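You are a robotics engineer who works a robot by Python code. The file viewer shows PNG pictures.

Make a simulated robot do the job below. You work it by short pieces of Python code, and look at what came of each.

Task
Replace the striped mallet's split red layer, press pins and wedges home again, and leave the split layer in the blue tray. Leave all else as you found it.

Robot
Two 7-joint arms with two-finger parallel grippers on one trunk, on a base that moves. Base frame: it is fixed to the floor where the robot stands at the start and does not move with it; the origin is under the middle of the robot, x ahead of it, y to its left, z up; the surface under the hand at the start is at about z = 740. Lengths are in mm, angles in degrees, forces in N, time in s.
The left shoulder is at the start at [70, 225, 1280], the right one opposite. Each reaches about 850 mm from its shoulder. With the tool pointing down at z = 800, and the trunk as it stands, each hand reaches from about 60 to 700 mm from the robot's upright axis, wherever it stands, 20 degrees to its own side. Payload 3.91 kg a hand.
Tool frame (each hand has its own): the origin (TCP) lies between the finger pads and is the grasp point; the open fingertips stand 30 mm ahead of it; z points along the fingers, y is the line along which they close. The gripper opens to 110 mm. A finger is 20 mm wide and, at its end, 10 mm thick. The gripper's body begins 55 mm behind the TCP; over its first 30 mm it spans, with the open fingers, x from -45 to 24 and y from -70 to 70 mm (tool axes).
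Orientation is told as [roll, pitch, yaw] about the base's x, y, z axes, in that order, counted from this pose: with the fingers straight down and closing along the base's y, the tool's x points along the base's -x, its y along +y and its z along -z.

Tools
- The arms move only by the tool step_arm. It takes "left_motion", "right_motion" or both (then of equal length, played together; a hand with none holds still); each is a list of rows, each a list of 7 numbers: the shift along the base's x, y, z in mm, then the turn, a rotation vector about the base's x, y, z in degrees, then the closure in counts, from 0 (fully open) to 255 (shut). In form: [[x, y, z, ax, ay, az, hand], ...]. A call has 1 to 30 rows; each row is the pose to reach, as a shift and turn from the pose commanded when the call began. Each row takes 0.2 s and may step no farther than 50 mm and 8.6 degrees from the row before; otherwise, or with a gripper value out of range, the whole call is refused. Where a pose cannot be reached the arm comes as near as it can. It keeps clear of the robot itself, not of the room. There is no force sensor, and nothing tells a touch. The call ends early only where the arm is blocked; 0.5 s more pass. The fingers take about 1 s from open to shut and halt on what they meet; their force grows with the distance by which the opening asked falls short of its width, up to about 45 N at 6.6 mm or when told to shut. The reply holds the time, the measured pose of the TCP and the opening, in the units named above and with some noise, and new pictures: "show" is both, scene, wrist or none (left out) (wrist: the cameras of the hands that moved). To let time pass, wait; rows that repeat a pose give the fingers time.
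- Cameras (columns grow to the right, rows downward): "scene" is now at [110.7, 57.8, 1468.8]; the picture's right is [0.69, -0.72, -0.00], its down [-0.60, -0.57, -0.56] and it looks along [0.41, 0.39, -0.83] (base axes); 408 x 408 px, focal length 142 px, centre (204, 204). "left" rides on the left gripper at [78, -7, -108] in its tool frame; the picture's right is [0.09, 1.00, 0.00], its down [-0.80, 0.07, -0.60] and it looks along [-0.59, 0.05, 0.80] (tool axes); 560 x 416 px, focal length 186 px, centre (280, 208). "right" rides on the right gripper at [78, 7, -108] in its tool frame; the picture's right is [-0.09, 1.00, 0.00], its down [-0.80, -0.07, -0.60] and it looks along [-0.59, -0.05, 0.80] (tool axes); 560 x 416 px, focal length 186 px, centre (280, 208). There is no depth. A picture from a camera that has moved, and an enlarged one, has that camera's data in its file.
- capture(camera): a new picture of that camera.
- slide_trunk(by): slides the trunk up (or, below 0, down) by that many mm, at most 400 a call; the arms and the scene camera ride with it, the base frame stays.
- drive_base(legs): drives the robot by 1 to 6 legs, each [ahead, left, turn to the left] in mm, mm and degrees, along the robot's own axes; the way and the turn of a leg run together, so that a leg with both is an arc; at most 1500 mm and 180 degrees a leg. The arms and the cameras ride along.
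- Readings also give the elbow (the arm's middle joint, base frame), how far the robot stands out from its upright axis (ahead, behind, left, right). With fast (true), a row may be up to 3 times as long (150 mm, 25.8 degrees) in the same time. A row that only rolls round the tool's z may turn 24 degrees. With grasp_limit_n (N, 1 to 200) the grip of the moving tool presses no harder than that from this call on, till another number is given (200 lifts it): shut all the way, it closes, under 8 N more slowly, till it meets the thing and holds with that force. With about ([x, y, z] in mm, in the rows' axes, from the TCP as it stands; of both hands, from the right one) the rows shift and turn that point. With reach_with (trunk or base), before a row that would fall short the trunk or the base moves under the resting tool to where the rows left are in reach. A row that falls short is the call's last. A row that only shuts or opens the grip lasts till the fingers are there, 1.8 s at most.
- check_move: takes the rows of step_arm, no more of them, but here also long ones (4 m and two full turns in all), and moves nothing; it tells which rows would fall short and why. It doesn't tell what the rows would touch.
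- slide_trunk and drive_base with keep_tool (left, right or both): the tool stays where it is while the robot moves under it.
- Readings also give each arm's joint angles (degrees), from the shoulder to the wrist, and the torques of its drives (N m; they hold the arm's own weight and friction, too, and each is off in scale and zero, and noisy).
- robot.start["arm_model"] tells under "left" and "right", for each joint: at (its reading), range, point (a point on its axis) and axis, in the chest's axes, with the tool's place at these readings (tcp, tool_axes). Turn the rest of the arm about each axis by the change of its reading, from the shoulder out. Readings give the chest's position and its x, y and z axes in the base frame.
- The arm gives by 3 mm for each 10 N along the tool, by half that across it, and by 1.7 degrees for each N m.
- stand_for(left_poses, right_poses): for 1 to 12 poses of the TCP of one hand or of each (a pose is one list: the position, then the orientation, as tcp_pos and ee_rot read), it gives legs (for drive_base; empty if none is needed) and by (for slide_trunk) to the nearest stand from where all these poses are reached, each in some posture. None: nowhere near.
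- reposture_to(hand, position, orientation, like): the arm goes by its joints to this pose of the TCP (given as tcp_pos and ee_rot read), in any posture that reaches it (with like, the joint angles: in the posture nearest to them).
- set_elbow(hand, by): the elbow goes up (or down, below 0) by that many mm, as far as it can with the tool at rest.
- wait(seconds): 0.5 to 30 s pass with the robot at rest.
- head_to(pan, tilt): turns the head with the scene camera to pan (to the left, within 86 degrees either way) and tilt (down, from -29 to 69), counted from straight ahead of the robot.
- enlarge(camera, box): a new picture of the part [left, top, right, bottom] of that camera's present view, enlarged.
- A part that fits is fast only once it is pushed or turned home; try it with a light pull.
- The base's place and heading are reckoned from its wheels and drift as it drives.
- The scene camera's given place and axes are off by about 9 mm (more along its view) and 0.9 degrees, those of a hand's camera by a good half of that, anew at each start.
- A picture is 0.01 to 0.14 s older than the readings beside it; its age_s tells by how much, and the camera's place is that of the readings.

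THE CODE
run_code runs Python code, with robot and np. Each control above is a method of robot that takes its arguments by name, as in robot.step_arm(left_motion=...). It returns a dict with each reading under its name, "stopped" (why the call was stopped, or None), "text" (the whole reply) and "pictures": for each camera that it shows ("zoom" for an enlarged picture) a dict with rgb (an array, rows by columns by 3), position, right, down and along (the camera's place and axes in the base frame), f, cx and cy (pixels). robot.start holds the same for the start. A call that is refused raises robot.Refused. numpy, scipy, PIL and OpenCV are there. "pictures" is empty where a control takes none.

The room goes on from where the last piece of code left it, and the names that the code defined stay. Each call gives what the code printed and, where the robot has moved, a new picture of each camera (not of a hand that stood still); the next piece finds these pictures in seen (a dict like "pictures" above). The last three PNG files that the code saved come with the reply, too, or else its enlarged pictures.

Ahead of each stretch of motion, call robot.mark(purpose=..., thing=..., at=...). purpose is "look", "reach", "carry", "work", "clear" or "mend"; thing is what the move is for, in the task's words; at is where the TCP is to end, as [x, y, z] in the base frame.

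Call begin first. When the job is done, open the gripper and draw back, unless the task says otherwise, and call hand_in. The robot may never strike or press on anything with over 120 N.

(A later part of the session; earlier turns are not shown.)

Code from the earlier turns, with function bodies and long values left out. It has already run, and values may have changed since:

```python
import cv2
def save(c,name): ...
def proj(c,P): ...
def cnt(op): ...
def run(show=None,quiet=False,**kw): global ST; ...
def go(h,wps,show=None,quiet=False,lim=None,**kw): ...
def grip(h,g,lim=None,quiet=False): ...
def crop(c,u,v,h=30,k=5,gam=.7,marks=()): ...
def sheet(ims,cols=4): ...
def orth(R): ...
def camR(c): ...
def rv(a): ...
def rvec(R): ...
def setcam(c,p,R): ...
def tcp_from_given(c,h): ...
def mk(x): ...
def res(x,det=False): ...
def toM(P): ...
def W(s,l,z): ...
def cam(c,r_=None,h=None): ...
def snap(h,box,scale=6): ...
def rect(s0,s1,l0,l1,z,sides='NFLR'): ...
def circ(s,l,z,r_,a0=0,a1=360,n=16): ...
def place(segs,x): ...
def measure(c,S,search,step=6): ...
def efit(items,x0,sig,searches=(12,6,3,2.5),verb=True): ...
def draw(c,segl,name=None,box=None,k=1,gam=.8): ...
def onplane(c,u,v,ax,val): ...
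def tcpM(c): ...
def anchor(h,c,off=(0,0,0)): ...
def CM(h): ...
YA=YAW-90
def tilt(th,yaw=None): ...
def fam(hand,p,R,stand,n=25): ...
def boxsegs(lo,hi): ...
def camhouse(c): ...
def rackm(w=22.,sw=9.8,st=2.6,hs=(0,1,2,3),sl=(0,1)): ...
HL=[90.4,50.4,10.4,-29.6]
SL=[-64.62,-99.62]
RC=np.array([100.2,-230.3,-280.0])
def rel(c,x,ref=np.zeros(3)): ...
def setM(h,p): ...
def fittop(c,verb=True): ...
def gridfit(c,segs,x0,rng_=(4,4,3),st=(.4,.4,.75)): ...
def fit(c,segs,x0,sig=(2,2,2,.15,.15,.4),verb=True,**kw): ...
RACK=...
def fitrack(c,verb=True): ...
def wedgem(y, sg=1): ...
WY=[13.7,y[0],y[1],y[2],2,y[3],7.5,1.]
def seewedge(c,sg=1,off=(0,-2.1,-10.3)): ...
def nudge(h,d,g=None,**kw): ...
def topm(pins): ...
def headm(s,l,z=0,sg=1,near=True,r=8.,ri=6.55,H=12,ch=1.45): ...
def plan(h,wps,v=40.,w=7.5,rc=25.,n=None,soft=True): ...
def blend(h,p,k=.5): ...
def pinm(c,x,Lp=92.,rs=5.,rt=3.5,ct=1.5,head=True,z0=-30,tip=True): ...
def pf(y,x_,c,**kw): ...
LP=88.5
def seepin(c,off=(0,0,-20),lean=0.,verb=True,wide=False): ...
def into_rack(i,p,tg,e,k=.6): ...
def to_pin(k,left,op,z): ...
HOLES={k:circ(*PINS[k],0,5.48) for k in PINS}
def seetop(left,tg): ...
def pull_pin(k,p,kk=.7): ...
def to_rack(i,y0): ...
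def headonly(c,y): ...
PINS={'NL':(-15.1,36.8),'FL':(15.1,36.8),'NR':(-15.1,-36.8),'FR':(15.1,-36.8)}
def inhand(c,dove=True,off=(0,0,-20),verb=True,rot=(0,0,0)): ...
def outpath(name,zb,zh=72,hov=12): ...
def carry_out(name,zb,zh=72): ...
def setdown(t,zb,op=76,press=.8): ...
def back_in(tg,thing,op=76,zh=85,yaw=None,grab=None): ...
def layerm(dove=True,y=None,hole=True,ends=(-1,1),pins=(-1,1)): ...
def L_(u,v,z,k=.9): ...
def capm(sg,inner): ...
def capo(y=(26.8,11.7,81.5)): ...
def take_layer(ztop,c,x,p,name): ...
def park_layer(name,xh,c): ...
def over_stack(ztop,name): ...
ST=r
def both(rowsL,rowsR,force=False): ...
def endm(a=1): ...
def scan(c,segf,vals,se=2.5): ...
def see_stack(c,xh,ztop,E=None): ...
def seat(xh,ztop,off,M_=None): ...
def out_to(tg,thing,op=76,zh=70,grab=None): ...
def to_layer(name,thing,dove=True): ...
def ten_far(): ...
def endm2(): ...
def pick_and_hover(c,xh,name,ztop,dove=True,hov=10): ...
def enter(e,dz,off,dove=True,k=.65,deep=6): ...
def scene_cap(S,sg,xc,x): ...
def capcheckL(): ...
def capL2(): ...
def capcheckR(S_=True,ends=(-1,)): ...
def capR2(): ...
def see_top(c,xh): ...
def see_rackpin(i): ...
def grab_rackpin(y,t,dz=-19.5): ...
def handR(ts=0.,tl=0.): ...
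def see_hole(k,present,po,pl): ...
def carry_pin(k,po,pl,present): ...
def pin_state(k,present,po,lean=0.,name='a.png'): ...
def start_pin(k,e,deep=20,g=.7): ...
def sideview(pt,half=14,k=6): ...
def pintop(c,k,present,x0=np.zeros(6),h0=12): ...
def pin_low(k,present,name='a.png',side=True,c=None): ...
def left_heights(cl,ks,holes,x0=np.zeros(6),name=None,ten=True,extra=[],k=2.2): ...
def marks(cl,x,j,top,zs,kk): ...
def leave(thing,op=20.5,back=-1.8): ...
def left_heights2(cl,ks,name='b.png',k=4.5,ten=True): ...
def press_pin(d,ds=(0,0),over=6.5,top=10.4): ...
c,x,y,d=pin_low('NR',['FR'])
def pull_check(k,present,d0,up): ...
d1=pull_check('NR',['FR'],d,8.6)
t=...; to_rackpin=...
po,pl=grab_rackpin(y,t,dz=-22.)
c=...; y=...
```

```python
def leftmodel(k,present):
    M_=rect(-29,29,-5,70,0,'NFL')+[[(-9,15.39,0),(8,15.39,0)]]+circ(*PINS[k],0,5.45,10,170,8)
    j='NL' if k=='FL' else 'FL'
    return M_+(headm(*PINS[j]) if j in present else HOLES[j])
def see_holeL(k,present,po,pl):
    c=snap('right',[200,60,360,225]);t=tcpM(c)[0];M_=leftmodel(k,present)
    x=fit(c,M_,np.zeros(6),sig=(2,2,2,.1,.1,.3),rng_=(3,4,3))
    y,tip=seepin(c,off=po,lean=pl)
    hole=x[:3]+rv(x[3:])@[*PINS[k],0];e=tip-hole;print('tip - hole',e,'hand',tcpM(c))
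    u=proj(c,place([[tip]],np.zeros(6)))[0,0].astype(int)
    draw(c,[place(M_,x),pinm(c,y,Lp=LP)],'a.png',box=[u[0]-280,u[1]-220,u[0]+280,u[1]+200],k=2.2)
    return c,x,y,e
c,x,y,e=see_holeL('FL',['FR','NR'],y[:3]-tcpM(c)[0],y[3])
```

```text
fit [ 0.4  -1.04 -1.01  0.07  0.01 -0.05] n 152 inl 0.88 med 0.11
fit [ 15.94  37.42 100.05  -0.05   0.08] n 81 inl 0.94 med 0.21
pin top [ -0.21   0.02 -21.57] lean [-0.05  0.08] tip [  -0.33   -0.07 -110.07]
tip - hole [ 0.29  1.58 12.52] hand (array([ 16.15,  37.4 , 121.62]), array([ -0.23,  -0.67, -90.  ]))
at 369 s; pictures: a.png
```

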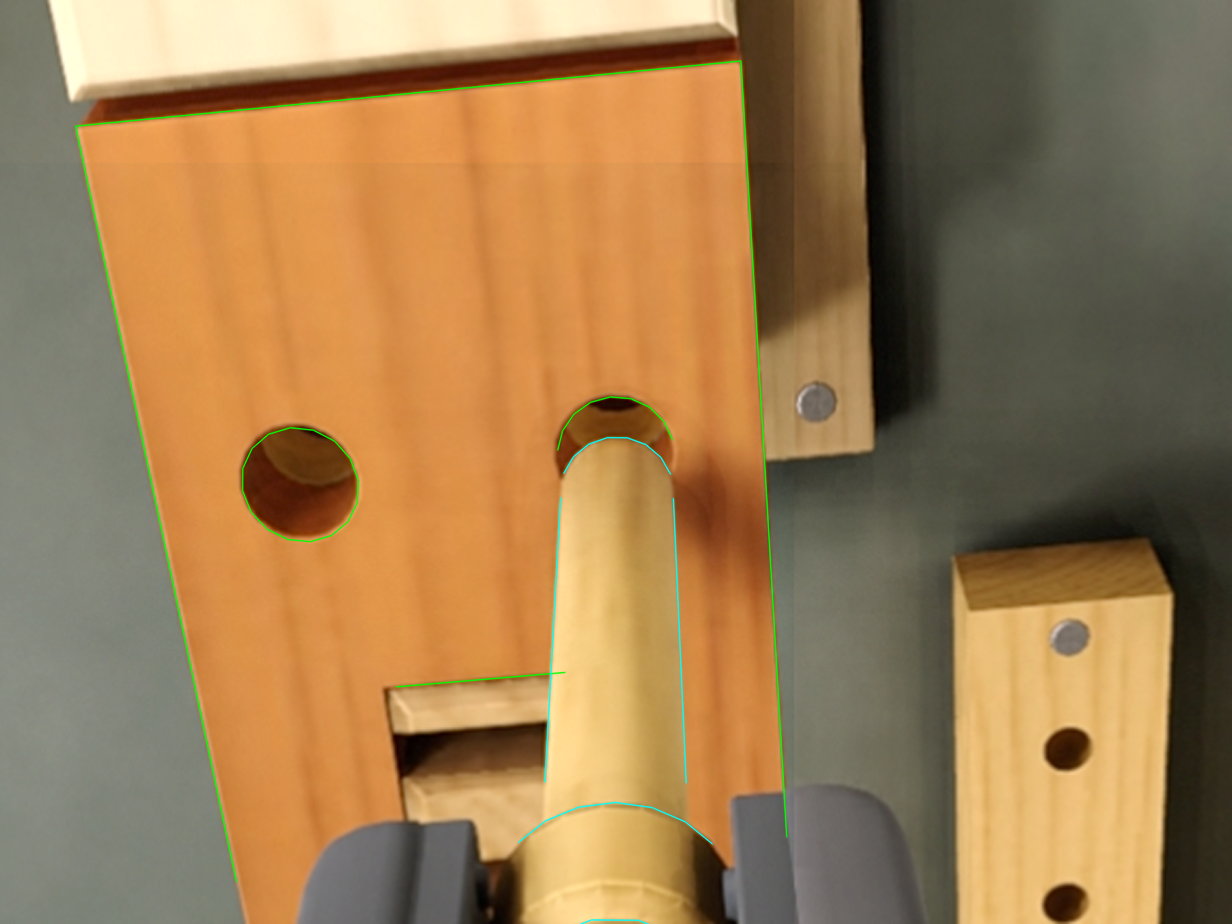

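```python
def headmodel(k,present):
    if PINS[k][1]>0: return leftmodel(k,present)[:4]+leftmodel(k,present)[12:]
    return rect(-29,29,-70,70,0,'NF')+rect(-10.39,10.39,-15.39,15.39,0)+sum([headm(*PINS[j]) if j in present else HOLES[j] for j in PINS if j!=k],[])
def pin_state(k,present,po,lean=0.,name='a.png'):
    c=snap('right',[190,30,370,235]);t=tcpM(c)[0];M_=headmodel(k,present)
    x=fit(c,M_,np.zeros(6),sig=(2,2,2,.1,.1,.3),rng_=(3,4,3),verb=False)
    vis=t[2]+po[2]-x[2]
    pm=lambda y:pinm(c,y,Lp=max(vis,36),tip=False,z0=-24)
    y=efit([(c,pm)],np.r_[t+po,lean,0],[.5,1.,1.5,1.5,.5],searches=(6,4,2.5,2),verb=False)
    hole=x[:3]+rv(x[3:])@[*PINS[k],0]
    print('head',x,'| pin in hand',y[:3]-t,'lean',y[3:],'| top - hole',y[:3]-hole,'| tcp - cmd',t-CM('right'),'tau',ST['right_joint torques'])
    draw(c,[place(M_,x),pm(y)],name,box=[200,200,850,1150],k=1.1)
    return c,x,y,y[:3]-hole
def pin_low(k,present,name='a.png'):
    c=snap('right',[190,30,370,235]);t=tcpM(c)[0];M_=headmodel(k,present)
    x=fit(c,M_,np.zeros(6),sig=(2,2,2,.1,.1,.3),rng_=(3,4,4),verb=False)
    hole=x[:3]+rv(x[3:])@[*PINS[k],0]
    pm=lambda y:pinm(c,y,Lp=36,tip=False,z0=-24)[2:]
    G=[(a,b) for a in (-.4,0,.4) for b in np.arange(9.7,19,.4)]
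    g=G[np.argmax(scan(c,lambda v:pm(np.r_[hole+[v[0],-.45,v[1]],0,0]),G))]
    y=efit([(c,pm)],np.r_[hole+[g[0],-.45,g[1]],0,0],[.5,.3,1.5,.1,.1],searches=(3,2.5,2),verb=False)
    print('head',x,'| pin in hand',y[:3]-t,'| top - hole',y[:3]-hole,'| tcp - cmd',t-CM('right'),'tau',ST['right_joint torques'])
    u=proj(c,place([[y[:3]]],np.zeros(6)))[0,0].astype(int)
    ims=[draw(c,[place(M_,x),pm(y)],k=600/c['rgb'].shape[0])[:600],draw(c,[pm(y)],box=[u[0]-110,u[1]-160,u[0]+110,u[1]+80],k=2.5,gam=.6)]
    r0=snap('left',[235,130,335,200]);u=proj(r0,place([[(*PINS[k],5)]],np.zeros(6)))[0,0].astype(int)
    im=r0['rgb'][max(0,u[1]-55):u[1]+55,max(0,u[0]-55):u[0]+55][::-1,::-1];ims.append(cv2.resize((255*(im/255.)**.7).astype(np.uint8),(600,600),interpolation=cv2.INTER_CUBIC))
    h=min(i.shape[0] for i in ims);save(np.hstack([i[:h] for i in ims]),name)
    return c,x,y,y[:3]-hole
po=y[:3]-tcpM(c)[0]-[0,.1,.2]
start_pin('FL',np.array([.29,1.5,12.2]),deep=18)
c,x,y,d=pin_state('FL',['FR','NR'],po)
```

```text
right t 371.3 pos [ 370.8  301.7 1143.5] rot [-0.2, -0.5, -73.6] err [0.96 0.28 2.9 ] open 14.3 
   q [122.4, -10.8, -106.7, 88.0, -68.0, 32.6, -78.6] tau [13.6, 8.26, 6.56, -4.95, -0.05, 0.17, -0.2] chest [43.2, 64.2, 1326.5]
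head [-0.34 -0.72 -0.62  0.05 -0.   -0.11] | pin in hand [ -0.2   -0.01 -21.75] lean [ 0.69 -0.01] | top - hole [-0.32 -0.45 71.56] | tcp - cmd [ 0.3  -0.07  2.27] tau [13.6, 8.26, 6.56, -4.95, -0.05, 0.17, -0.2]
at 371 s; pictures: scene, right, a.png
```

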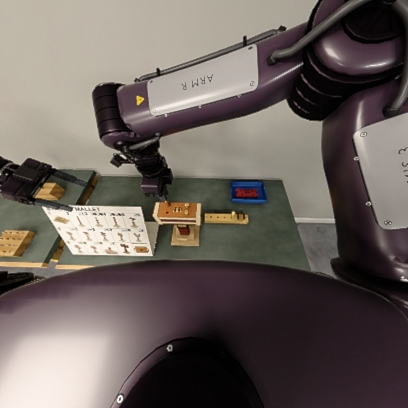

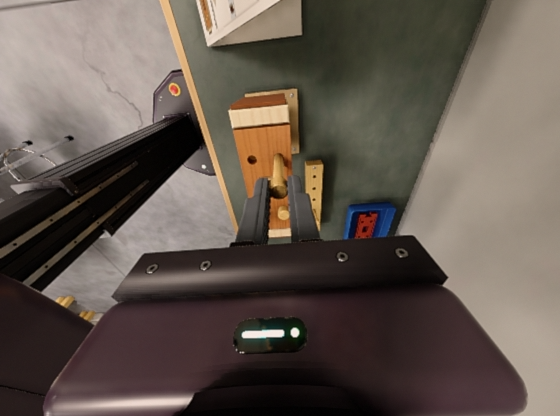

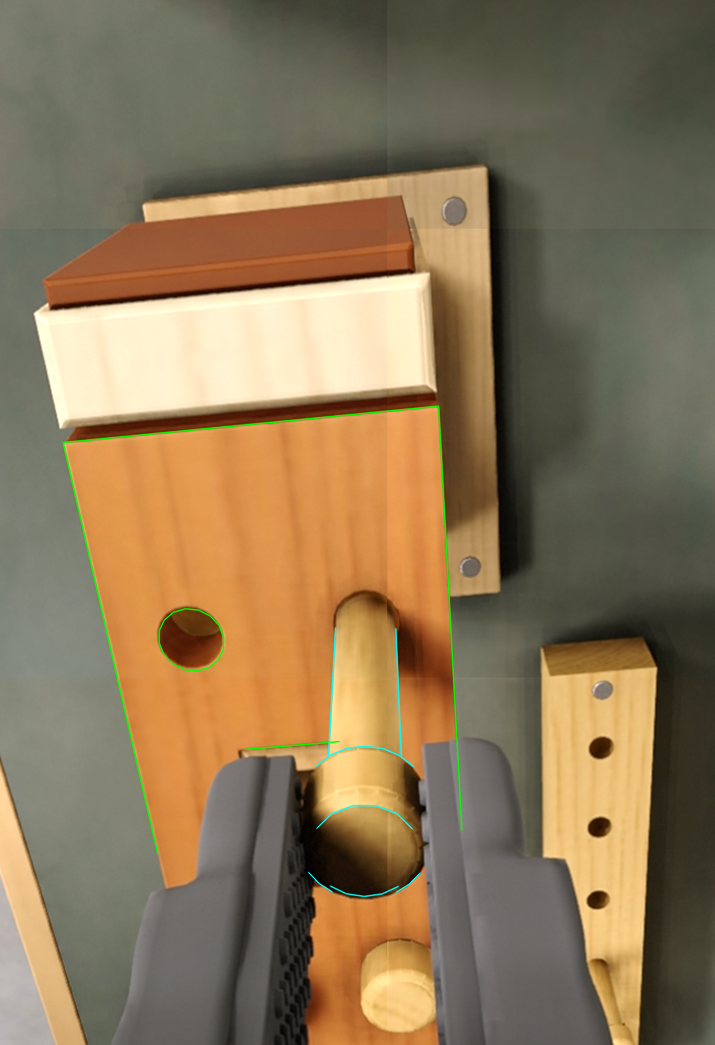

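```python
press_pin(d,(0,.2),over=5.5)
c,x,y,d=pin_low('FL',['FR','NR'])
```

```text
head [ 0.56  1.03 -0.95 -0.02  0.1  -0.4 ] | pin in hand [  0.04   0.01 -21.19] | top - hole [-0.31 -0.55 11.59] | tcp - cmd [1.16 1.28 7.99] tau [7.88, 3.3, 2.31, -1.83, 0.1, 0.07, -0.18]
at 374 s; pictures: scene, right, a.png
```

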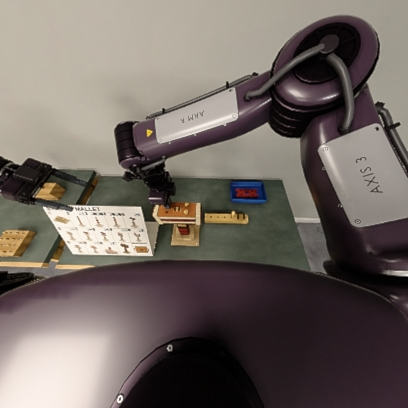

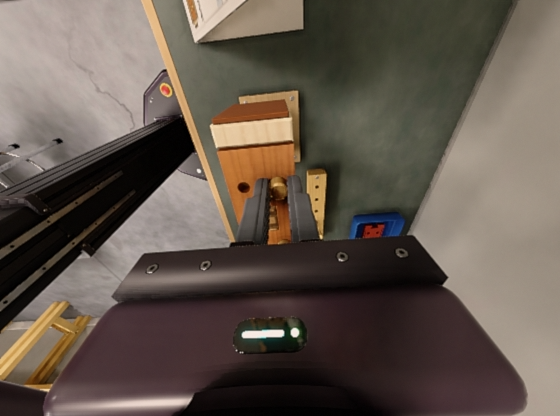

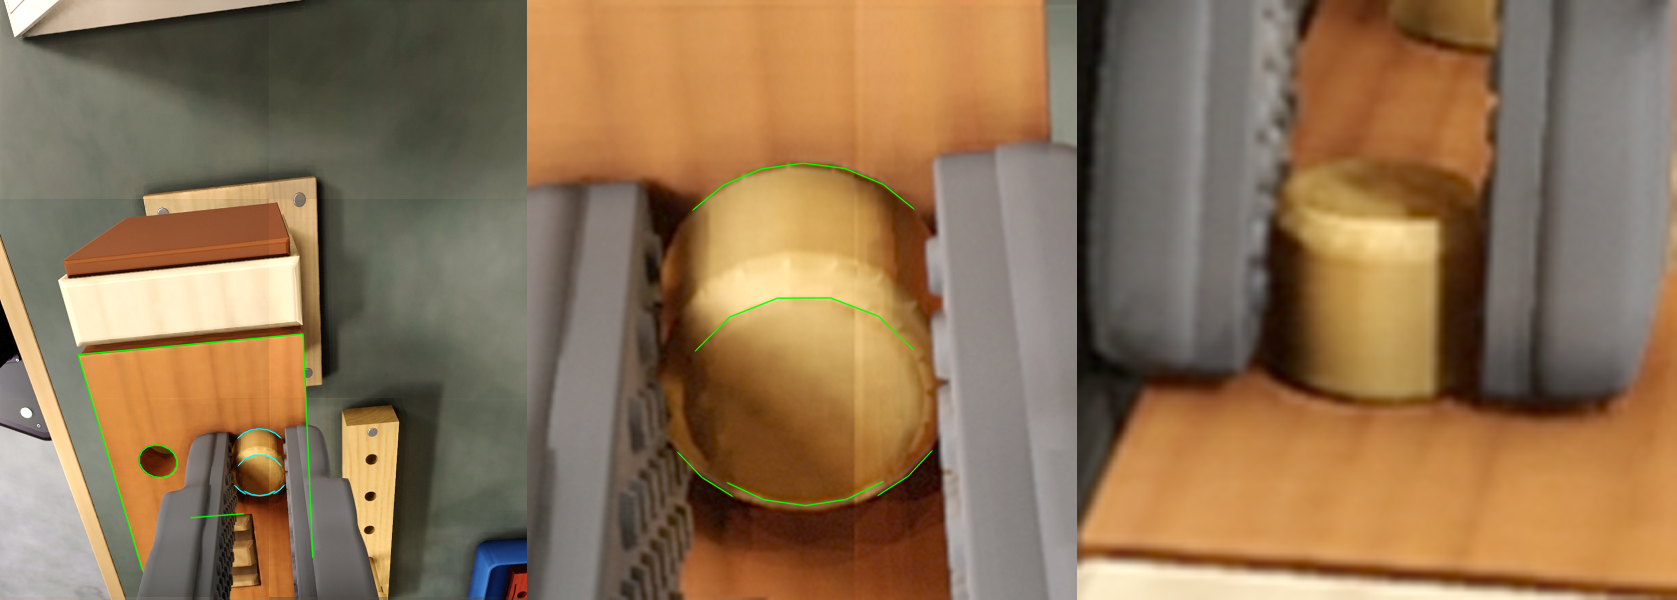

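```python
nudge('right',[0,0,-2],n=1,quiet=True)
c,x,y,d=pin_low('FL',['FR','NR'])
d1=pull_check('FL',['FR','NR'],d,11.3)
```

```text
head [ 0.6   1.39 -1.08 -0.1   0.15 -0.36] | pin in hand [  0.07  -0.03 -21.32] | top - hole [-0.29 -0.63 11.25] | tcp - cmd [1.17 1.6  9.58] tau [6.69, 3.43, 2.0, -0.84, -0.05, 0.18, -0.13]
head [-0.27 -0.34 -0.82  0.11  0.08 -0.13] | pin in hand [  0.    -0.22 -21.48] | top - hole [-0.26 -0.54 11.26] | tcp - cmd [ 0.25  0.21 -1.13] tau [15.2, 7.52, 7.32, -4.71, -0.15, 0.34, -0.23]
pin rose 0.009787719889834179
at 376 s; pictures: scene, a.png, b.png
```

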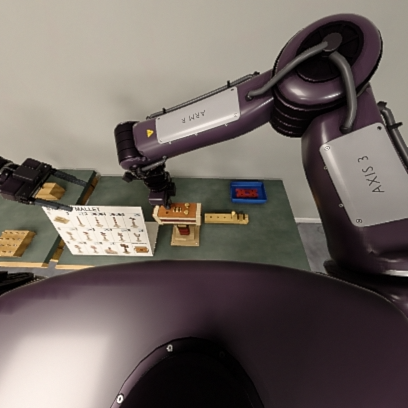

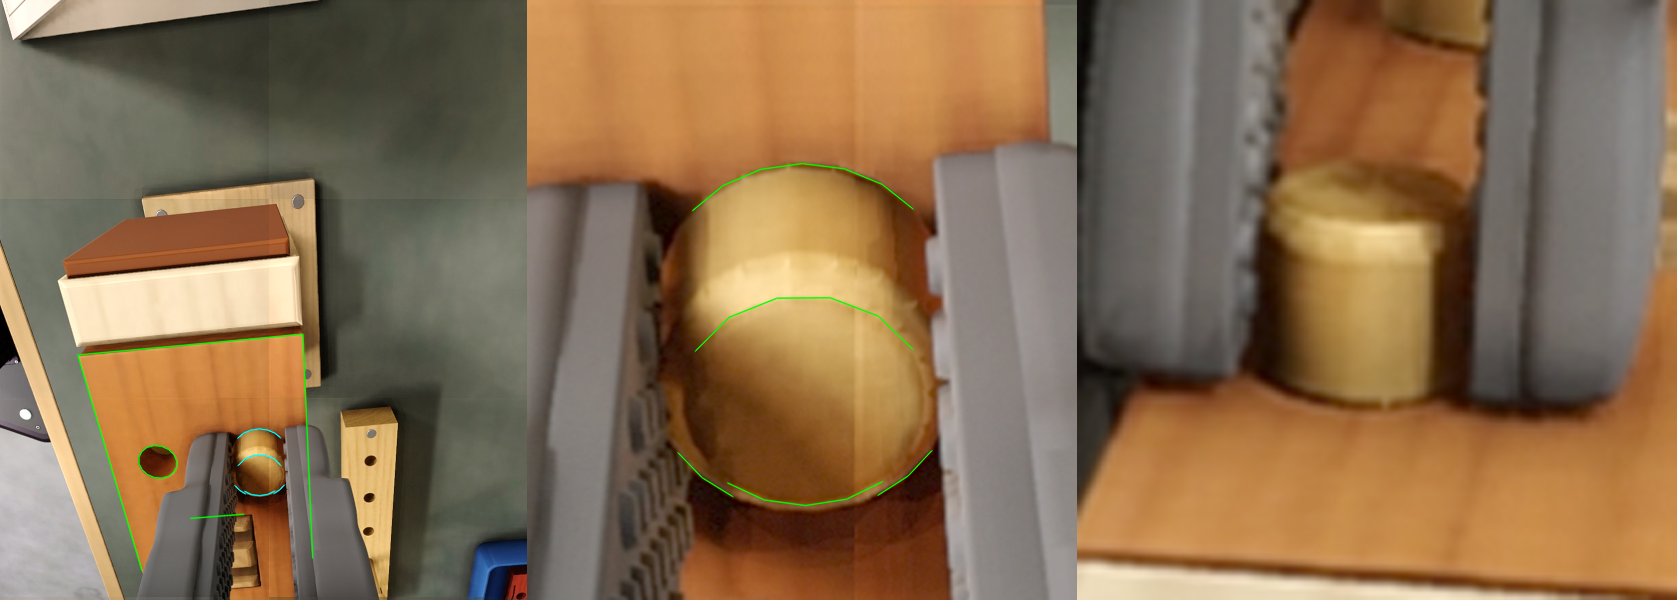

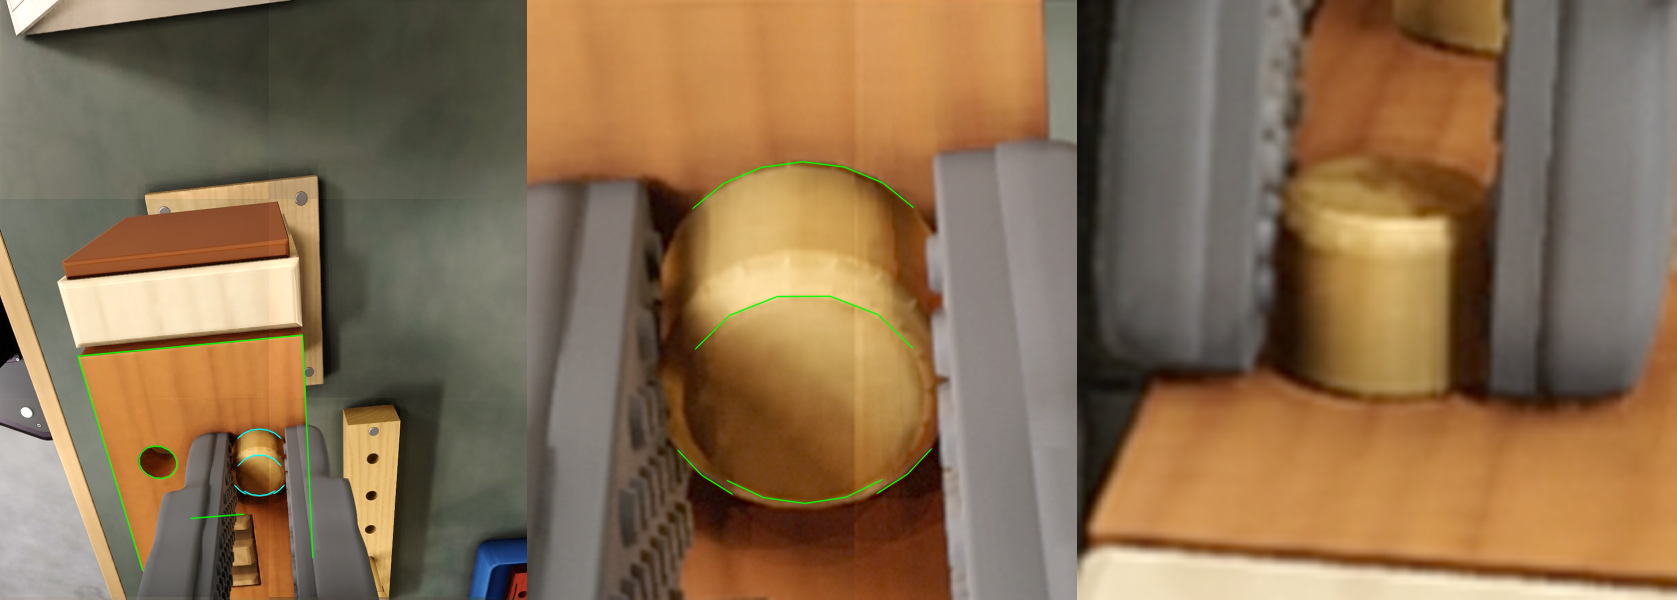

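```python
leave('pin',op=24,back=-1.3)
c,x,y,t=to_rackpin(3)
```

```text
right t 381.1 pos [537.   44.  863.2] rot [-0.1, 0.0, -73.5] err [1.02 1.67 0.06] open 32.2 
   q [85.6, 29.8, -123.2, 88.2, -54.5, -2.9, -120.4] tau [17.06, 1.49, 6.83, -0.51, 0.17, 0.14, -0.19] chest [44.4, 63.5, 1327.6]
fit [  99.09 -230.78 -279.66    0.1     0.03   -0.04] n 176 inl 0.93 med 0.15
fit [  99.37 -260.7  -215.7     0.97   -0.13] n 54 inl 0.93 med 0.18
pin top - tcp [ -1.47  -1.21 -28.95] lean [ 0.97 -0.13] over hole [ 0.28 -0.31 63.96]
at 381 s; pictures: scene, right, a.png
```

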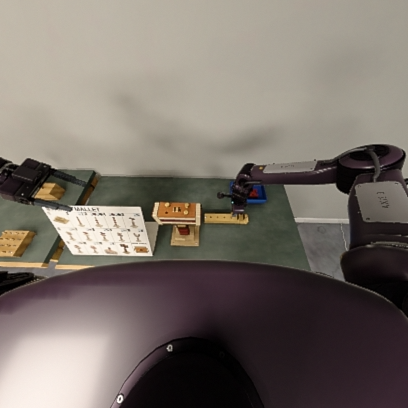

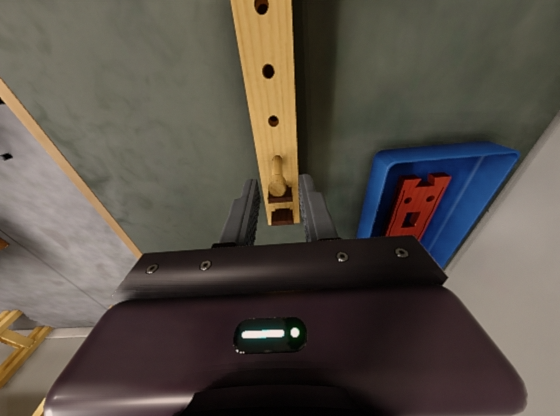

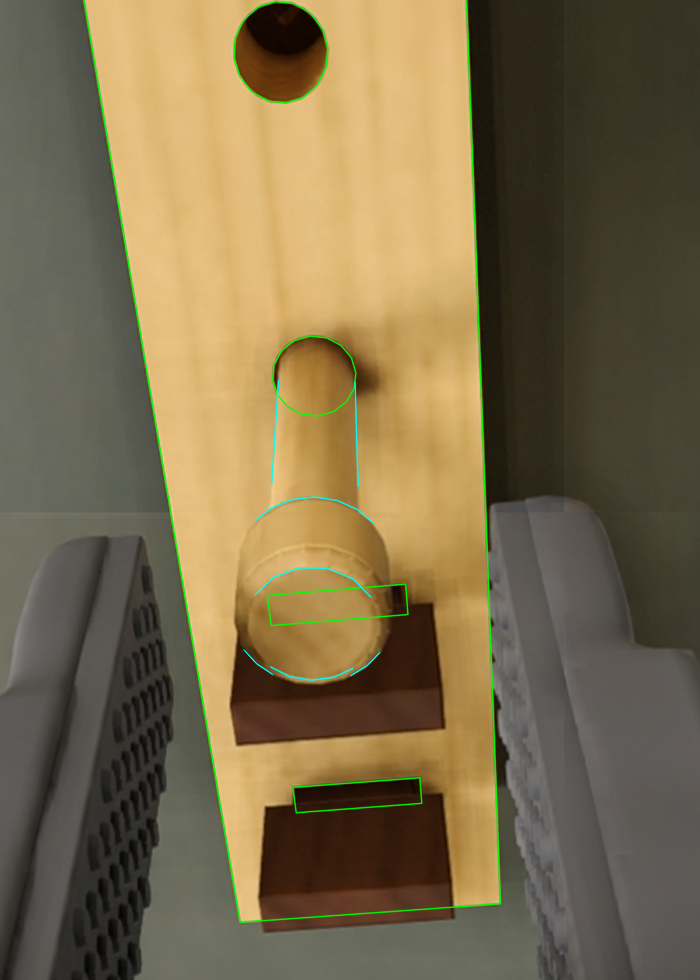

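```python
see_hole_old=see_hole;see_hole=see_holeL
po,pl=grab_rackpin(y,t,dz=-22.)
if ST['right_opening']>13 and -23.4<po[2]<-20.8: c,x,y,e=carry_pin('NL',po,pl,['FR','NR','FL'])
```

```text
right t 382.8 pos [535.5  42.5 857.8] rot [0.1, 0.0, -73.4] err [0.06 1.04 1.51] open 14.2 
   q [84.9, 29.9, -123.5, 87.8, -53.6, -3.2, -120.9] tau [17.11, 2.11, 6.94, -0.75, 0.13, 0.12, -0.2] chest [44.4, 63.6, 1327.6]
fit [  99.76 -260.17 -214.94    0.81    0.47] n 60 inl 0.90 med 0.18
pin top - tcp [ -0.     0.71 -22.06] lean [0.81 0.47] (array([  99.76, -260.88, -192.88]), array([  0.06,  -0.  , -89.89]))
right t 387.3 pos [ 339.7  291.9 1171.2] rot [-0.1, -0.6, -73.6] err [-1.25 -1.08  0.5 ] open 14.2 
   q [126.3, -9.4, -102.2, 93.2, -69.3, 34.5, -74.0] tau [12.61, 8.39, 6.81, -4.96, 0.12, 0.01, -0.13] chest [41.1, 64.8, 1327.4]
fit [-1.3  -1.61 -0.46 -0.08  0.01 -0.16] n 174 inl 0.80 med 0.34
fit [-17.46  35.39  99.11  -0.22   0.55] n 81 inl 0.94 med 0.21
pin top [ -0.05   0.61 -22.06] lean [-0.22  0.55] tip [  -0.9     0.27 -110.56]
tip - hole [-2.01 -0.19 11.12] hand (array([-17.4 ,  34.77, 121.17]), array([ -0.03,  -0.53, -90.02]))
at 387 s; pictures: scene, right, a.png
```

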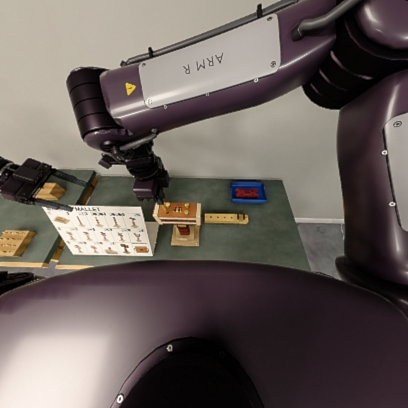

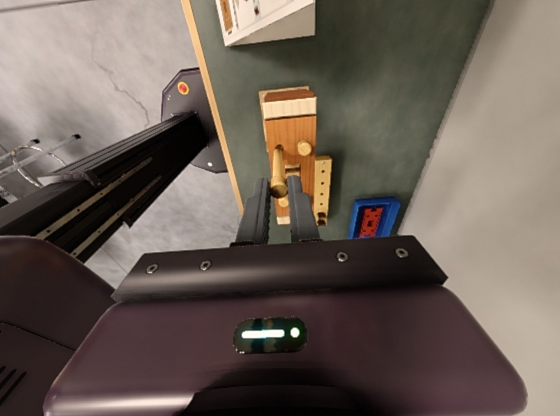

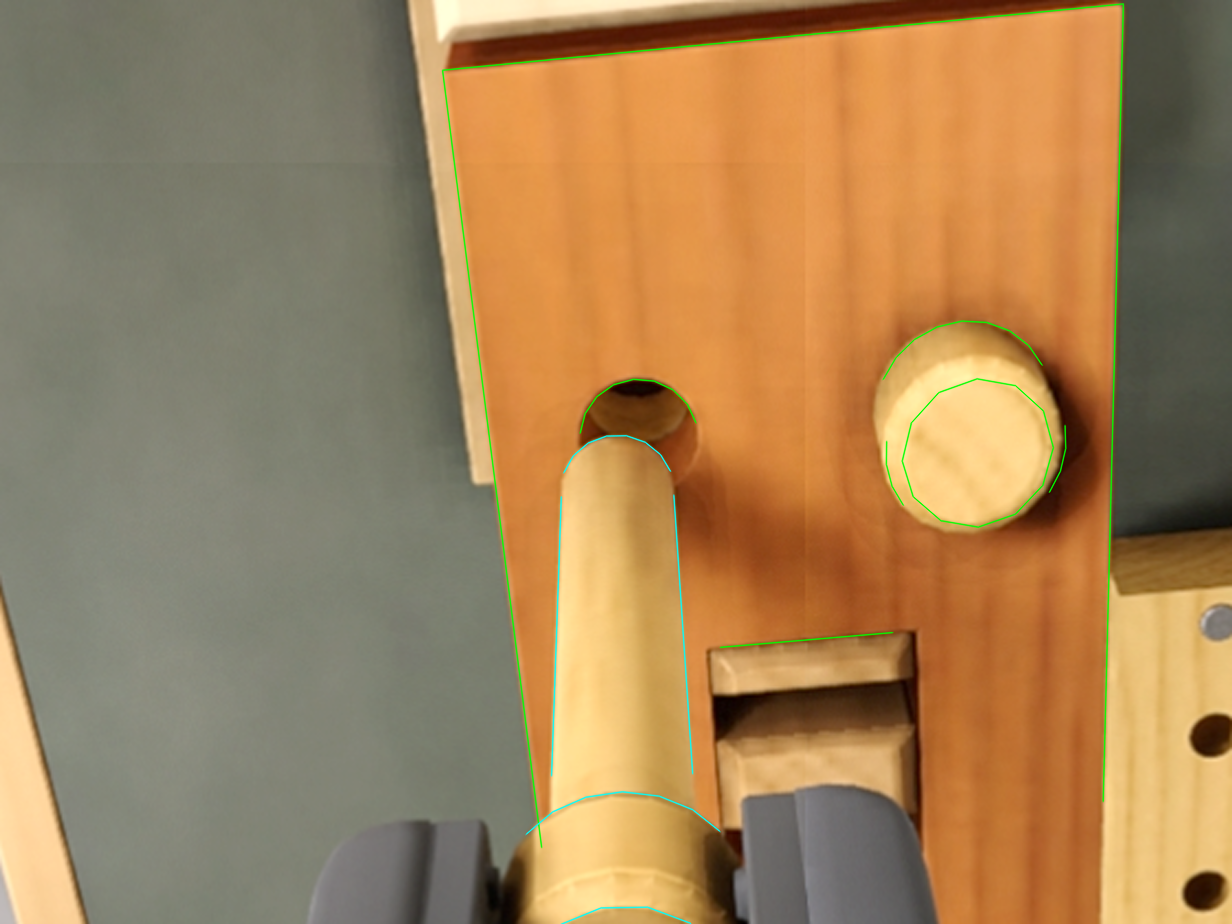

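```python
po=y[:3]-tcpM(c)[0];P3=['FR','NR','FL']
start_pin('NL',e,deep=18,g=.75)
c,x,y,d=pin_state('NL',P3,po)
```

```text
right t 389.4 pos [ 343.   293.4 1141.8] rot [-0.1, -0.6, -73.6] err [ 0.65 -0.14  0.22] open 14.2 
   q [123.0, -10.4, -104.6, 93.4, -67.2, 31.1, -73.3] tau [13.13, 7.72, 6.73, -5.13, 0.12, -0.04, -0.16] chest [41.1, 64.7, 1327.3]
head [ 0.01 -1.01 -0.81  0.05  0.05 -0.06] | pin in hand [ -0.12   0.51 -22.18] lean [0.47 0.45] | top - hole [ 1.2   0.14 69.4 ] | tcp - cmd [ 0.46 -0.49 -0.61] tau [13.13, 7.72, 6.73, -5.13, 0.12, -0.04, -0.16]
at 389 s; pictures: scene, right, a.png
```

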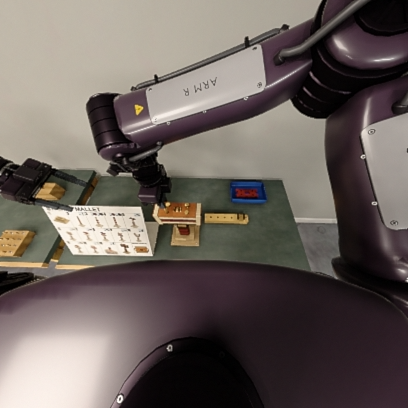

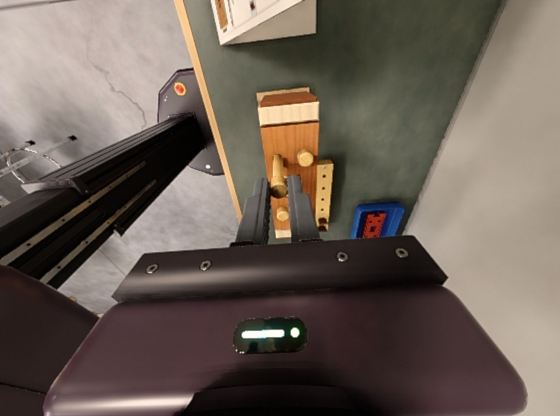

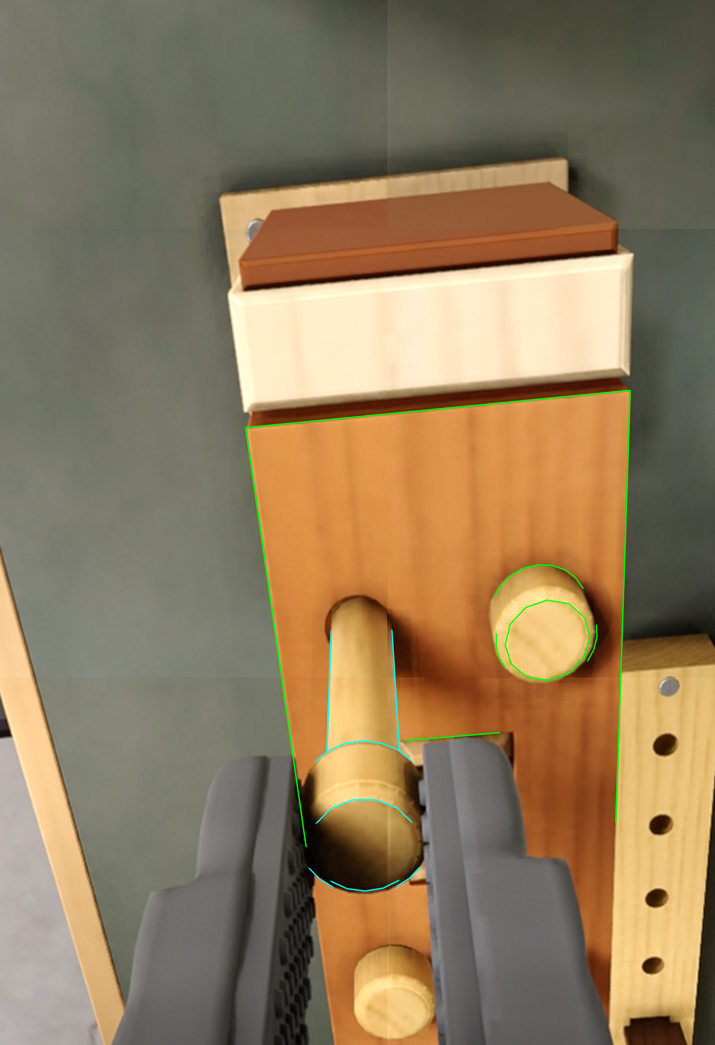

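```python
press_pin(d,(-1.,-.2),over=7.5,top=10.8)
c,x,y,d=pin_low('NL',P3)
```

```text
head [-1.46  1.2  -0.62 -0.24 -0.15 -0.26] | pin in hand [ -0.01   0.5  -22.21] | top - hole [ 0.4  -0.86 10.84] | tcp - cmd [-0.79  0.99  6.91] tau [8.86, 4.08, 2.81, -2.38, 0.12, -0.12, -0.18]
at 392 s; pictures: scene, right, a.png
```

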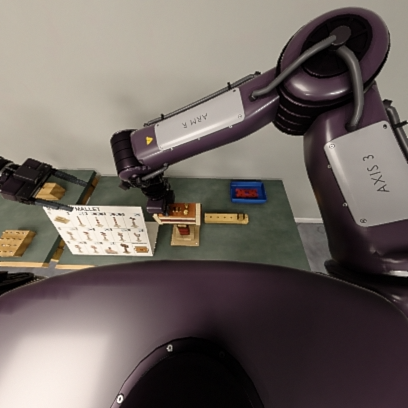

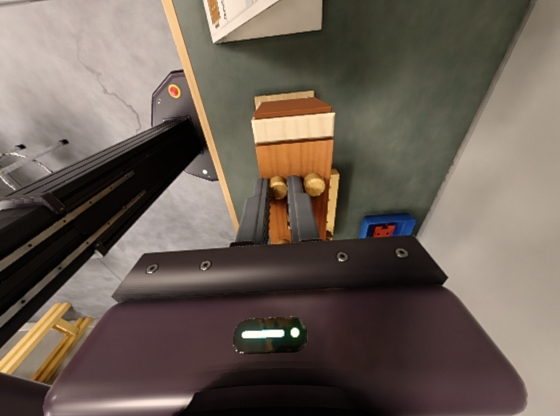

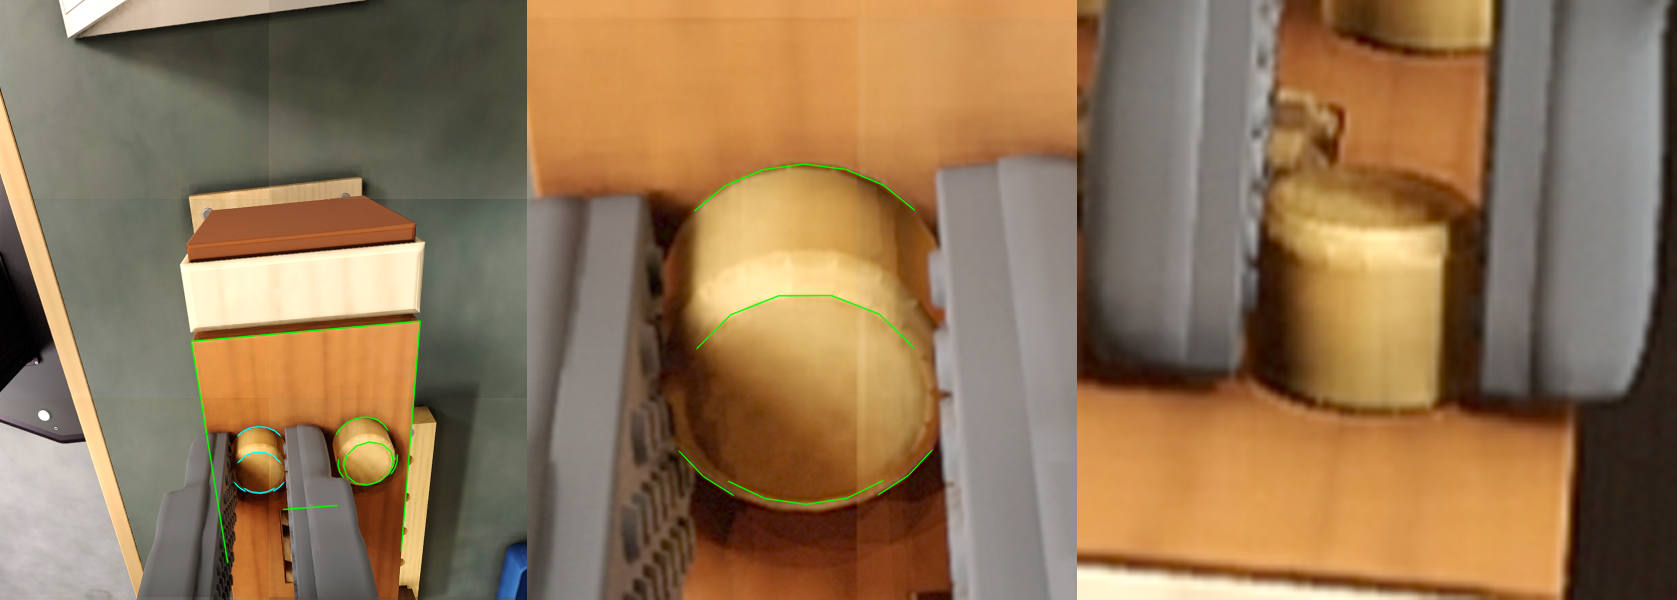

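```python
d1=pull_check('NL',P3,d,9.2)
def see_rackwedge(i):
    c=snap('right',[215,40,345,235]);x=fitrack(c);t=tcpM(c)[0]
    Wm=wedgem(WY)[:3]+[[(a*13.7,WY[1],-1),(a*13.7,WY[1],-21)] for a in (-1,1)]+[[(a*13.7,-3,0),(a*13.7,3,0)] for a in (-1,1)]
    y=fit(c,Wm,np.r_[x[:3]+[0,SL[i],31],0,0,0],sig=(1,1.5,1.5,2,1,1),rng_=(2,4,3))
    print('wedge top - tcp',y[:3]-t,'lean',y[3:],'over slot',y[:3]-x[:3]-[0,SL[i],0])
    draw(c,[place(RACK,x),place(Wm,y)],'a.png',box=[150,450,650,1150],k=1.4)
    return c,x,y,t
def to_wedge(i,dl,zh=70):
    q=CM('right');tg=np.array([RC[0],RC[1]+SL[i]+dl,-226.])
    wp=[(W(q[0],q[1],q[2]+(14 if i==0 else 20)),None,None),(W(q[0],q[1],zh),None,None),(W(tg[0],tg[1],zh),YA,cnt(44)),(W(*tg),None,None)]
    rows=plan('right',wp,v=[12,25,42,40],rc=[3,15,70])
    t_=robot.check_move(right_motion=rows)['text']
    if 'every row' not in t_: print(t_);raise RuntimeError
    robot.mark(purpose='reach',thing='wedge in the rack',at=W(tg[0],tg[1],-236).tolist())
    run(right=rows)
    return see_rackwedge(i)
if abs(d1[2]-d[2])<.9:
    leave('pin',op=20.3,back=-1.5);c,x,y,t=to_wedge(0,0)
```

```text
head [-0.01  0.11 -0.45 -0.05 -0.11 -0.26] | pin in hand [ -0.11   0.22 -22.52] | top - hole [ 0.4  -0.57 10.64] | tcp - cmd [ 0.76  0.47 -1.89] tau [14.62, 7.77, 8.19, -4.39, 0.14, 0.0, -0.12]
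pin rose -0.19145647944856492
right t 398.7 pos [544.2   8.1 825.8] rot [0.2, 0.0, -73.4] err [-1.72 -0.65  1.66] open 43.8 
   q [80.6, 32.6, -124.4, 83.7, -49.7, -4.1, -127.0] tau [17.27, 2.21, 6.56, -0.4, 0.18, 0.04, -0.17] chest [44.4, 63.4, 1330.5]
fit [  97.7  -230.5  -279.95    0.06   -0.06   -0.05] n 172 inl 0.94 med 0.14
fit [  97.6  -294.64 -249.65    0.18   -0.12    0.25] n 98 inl 0.98 med 0.35
wedge top - tcp [ -0.65   0.74 -25.15] lean [ 0.18 -0.12  0.25] over slot [-0.1   0.47 30.3 ]
at 399 s; pictures: scene, right, b.png, a.png
```

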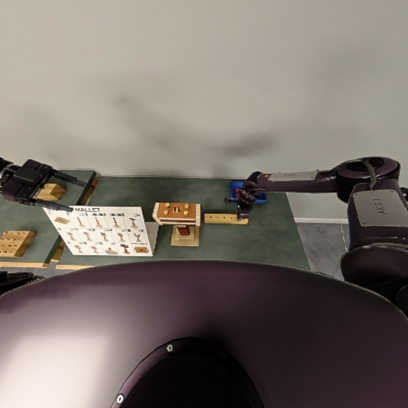

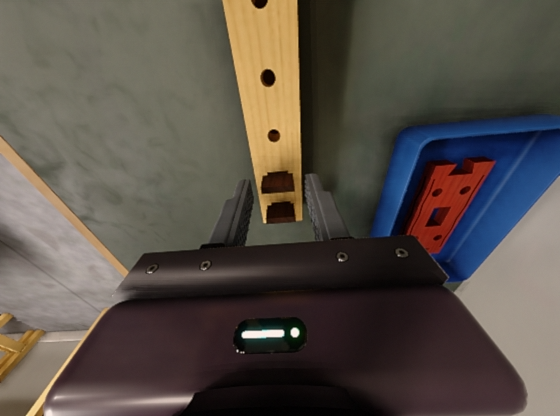

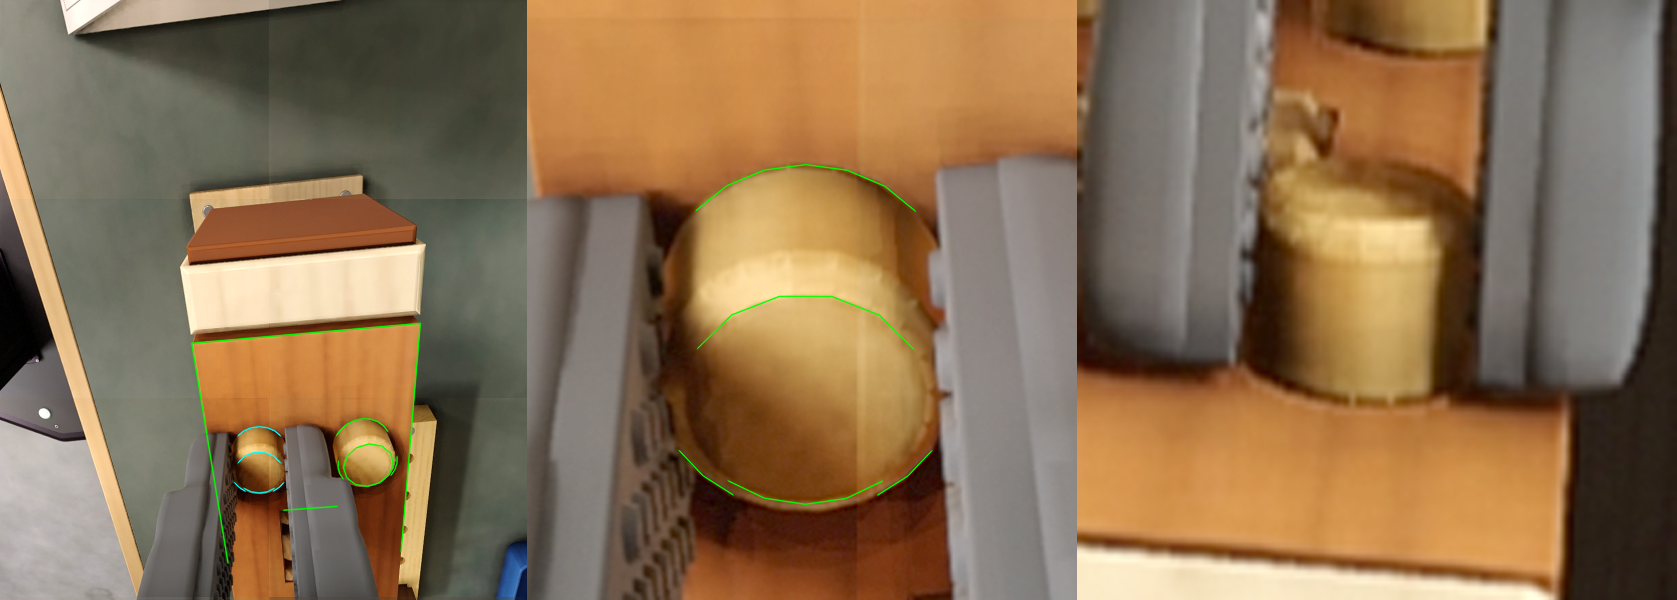

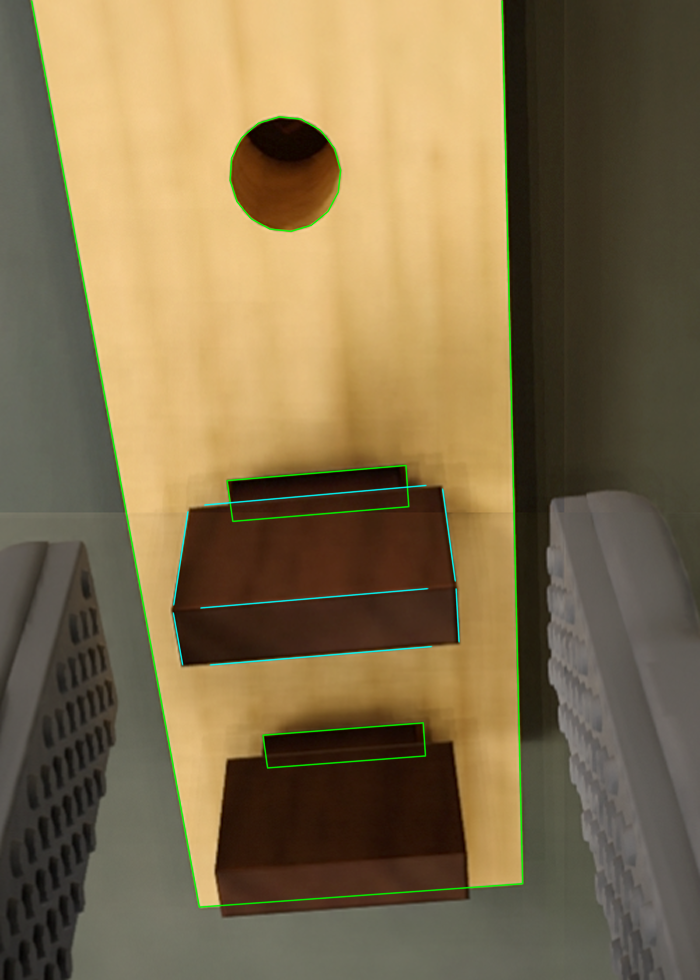

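```python
WH=wedgem(WY)[:3]+[[(a*13.7,WY[1],-19),(a*13.7,WY[1],-21.5)] for a in (-1,1)]
def grab_wedge(y,t,dl=0.,dz=-13.):
    d=y[:3]-t-[0,dl,dz];blend('right',t,.5)
    nudge('right',[.7*d[0],.7*d[1],d[2]],g=cnt(35),n=3,quiet=True)
    grip('right',255)
    c=snap('right',[215,40,345,235]);t=tcpM(c)[0]
    Wm=wedgem(WY)[:3]+[[(a*13.7,WY[1],-1),(a*13.7,WY[1],-21)] for a in (-1,1)]
    y=fit(c,Wm,np.r_[t+[0,dl,dz],y[3],0,0],sig=(.5,1.5,1.5,1,.3,.3),rng_=(1.2,3,3))
    print('wedge top - tcp',y[:3]-t,'lean',y[3:],tcpM(c))
    draw(c,[place(Wm,y)],'b.png',box=[200,600,600,1100],k=1.4)
    return y[:3]-t,y[3]
def see_kerf(sg,wo,wl,name='a.png'):
    c=snap('right',[190,30,370,235]);t=tcpM(c)[0]
    M_=rect(-29,29,-5,70,0,'NFL')+headm(*PINS['NL'])+headm(*PINS['FL'])+[[(-9,15.39,0),(9,15.39,0)]]
    x=fit(c,M_,np.zeros(6),sig=(2,2,2,.1,.1,.3),rng_=(3,4,3))
    y=fit(c,wedgem(WY),np.r_[t+wo,wl,0,0],sig=(.5,1,1,1,.3,.3),rng_=(1.2,2,2))
    tip=y[:3]+rv(y[3:])@[0,0,-WY[5]];kerf=x[:3]+rv(x[3:])@[0,sg*7.4,0];e=tip-kerf
    print('in hand',y[:3]-t,'lean',y[3:],'tip - kerf',e,'hand',tcpM(c))
    K=rect(-9.9,9.9,sg*5,sg*10,-1.5)
    u=proj(c,place([[tip]],np.zeros(6)))[0,0].astype(int)
    a=draw(c,[place(M_,x),place(wedgem(WY),y)],k=.65);b=draw(c,[place(K,x),place(wedgem(WY),y)],box=[u[0]-130,u[1]-130,u[0]+130,u[1]+190],k=2.5,gam=.55)
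    h=min(a.shape[0],b.shape[0]);save(np.hstack([a[:h],b[:h]]),name)
    return c,x,y,e
def carry_wedge(sg,wo,wl,hov=10.):
    q=CM('right');ts=-.8*wl if abs(wl)>.6 else 0.
    tipoff=rv([ts,0,0])@(wo+rv([wl,0,0])@[0,0,-WY[5]])
    tg=np.array([0,sg*7.4,hov])-tipoff+[-.3,-.3,0];zc=(44 if sg>0 else 32)-tipoff[2]
    wp=[(W(q[0],q[1],q[2]+32),None,None),(W(q[0],q[1],-110),None,None),(W(70,-190,zc),None,None),(W(tg[0],tg[1],zc),handR(ts),None),(W(*tg),None,None)]
    rows=plan('right',wp,v=[16,42,42,38,14],rc=[10,30,40,12])
    t_=robot.check_move(right_motion=rows)['text']
    if 'every row' not in t_: print(t_);raise RuntimeError
    robot.mark(purpose='carry',thing='wedge into its kerf in the tenon',at=W(tg[0],tg[1],39).tolist())
    run(right=rows)
    return see_kerf(sg,rv([ts,0,0])@wo,wl+ts)
wo,wl=grab_wedge(y,t)
if ST['right_opening']>25 and -15<wo[2]<-11: c,x,y,e=carry_wedge(-1,wo,wl)
```

```text
right t 400.4 pos [545.9   9.5 812.2] rot [0.0, -0.2, -73.4] err [ 1.43  0.88 -0.54] open 26.9 
   q [78.8, 31.1, -124.7, 81.1, -48.7, -4.0, -127.4] tau [16.05, 1.3, 6.4, -0.72, 0.16, 0.19, -0.15] chest [44.1, 63.4, 1330.5]
fit [  99.78 -295.21 -251.25    0.67   -0.1     0.17] n 95 inl 0.91 med 0.14
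wedge top - tcp [ -0.29  -1.16 -13.  ] lean [ 0.67 -0.1   0.17] (array([ 100.07, -294.05, -238.25]), array([  0.01,  -0.2 , -89.89]))
right t 404.9 pos [ 368.7  258.4 1126.3] rot [0.0, -0.5, -73.4] err [ 0.7   1.57 -2.29] open 26.9 
   q [119.1, -2.7, -104.8, 98.8, -69.6, 26.2, -76.8] tau [14.46, 6.58, 7.36, -4.03, 0.01, 0.19, -0.2] chest [42.6, 64.1, 1327.0]
fit [-0.7  -0.78 -0.59  0.06 -0.02 -0.49] n 225 inl 0.76 med 0.28
fit [ 0.75 -7.54 62.83 -0.11  0.11  0.09] n 106 inl 0.97 med 0.14
in hand [ -0.23  -1.76 -13.9 ] lean [-0.11  0.11  0.09] tip - kerf [1.42 0.53 7.96] hand (array([ 0.98, -5.78, 76.74]), array([ -0.  ,  -0.45, -89.93]))
at 405 s; pictures: scene, right, b.png, a.png
```

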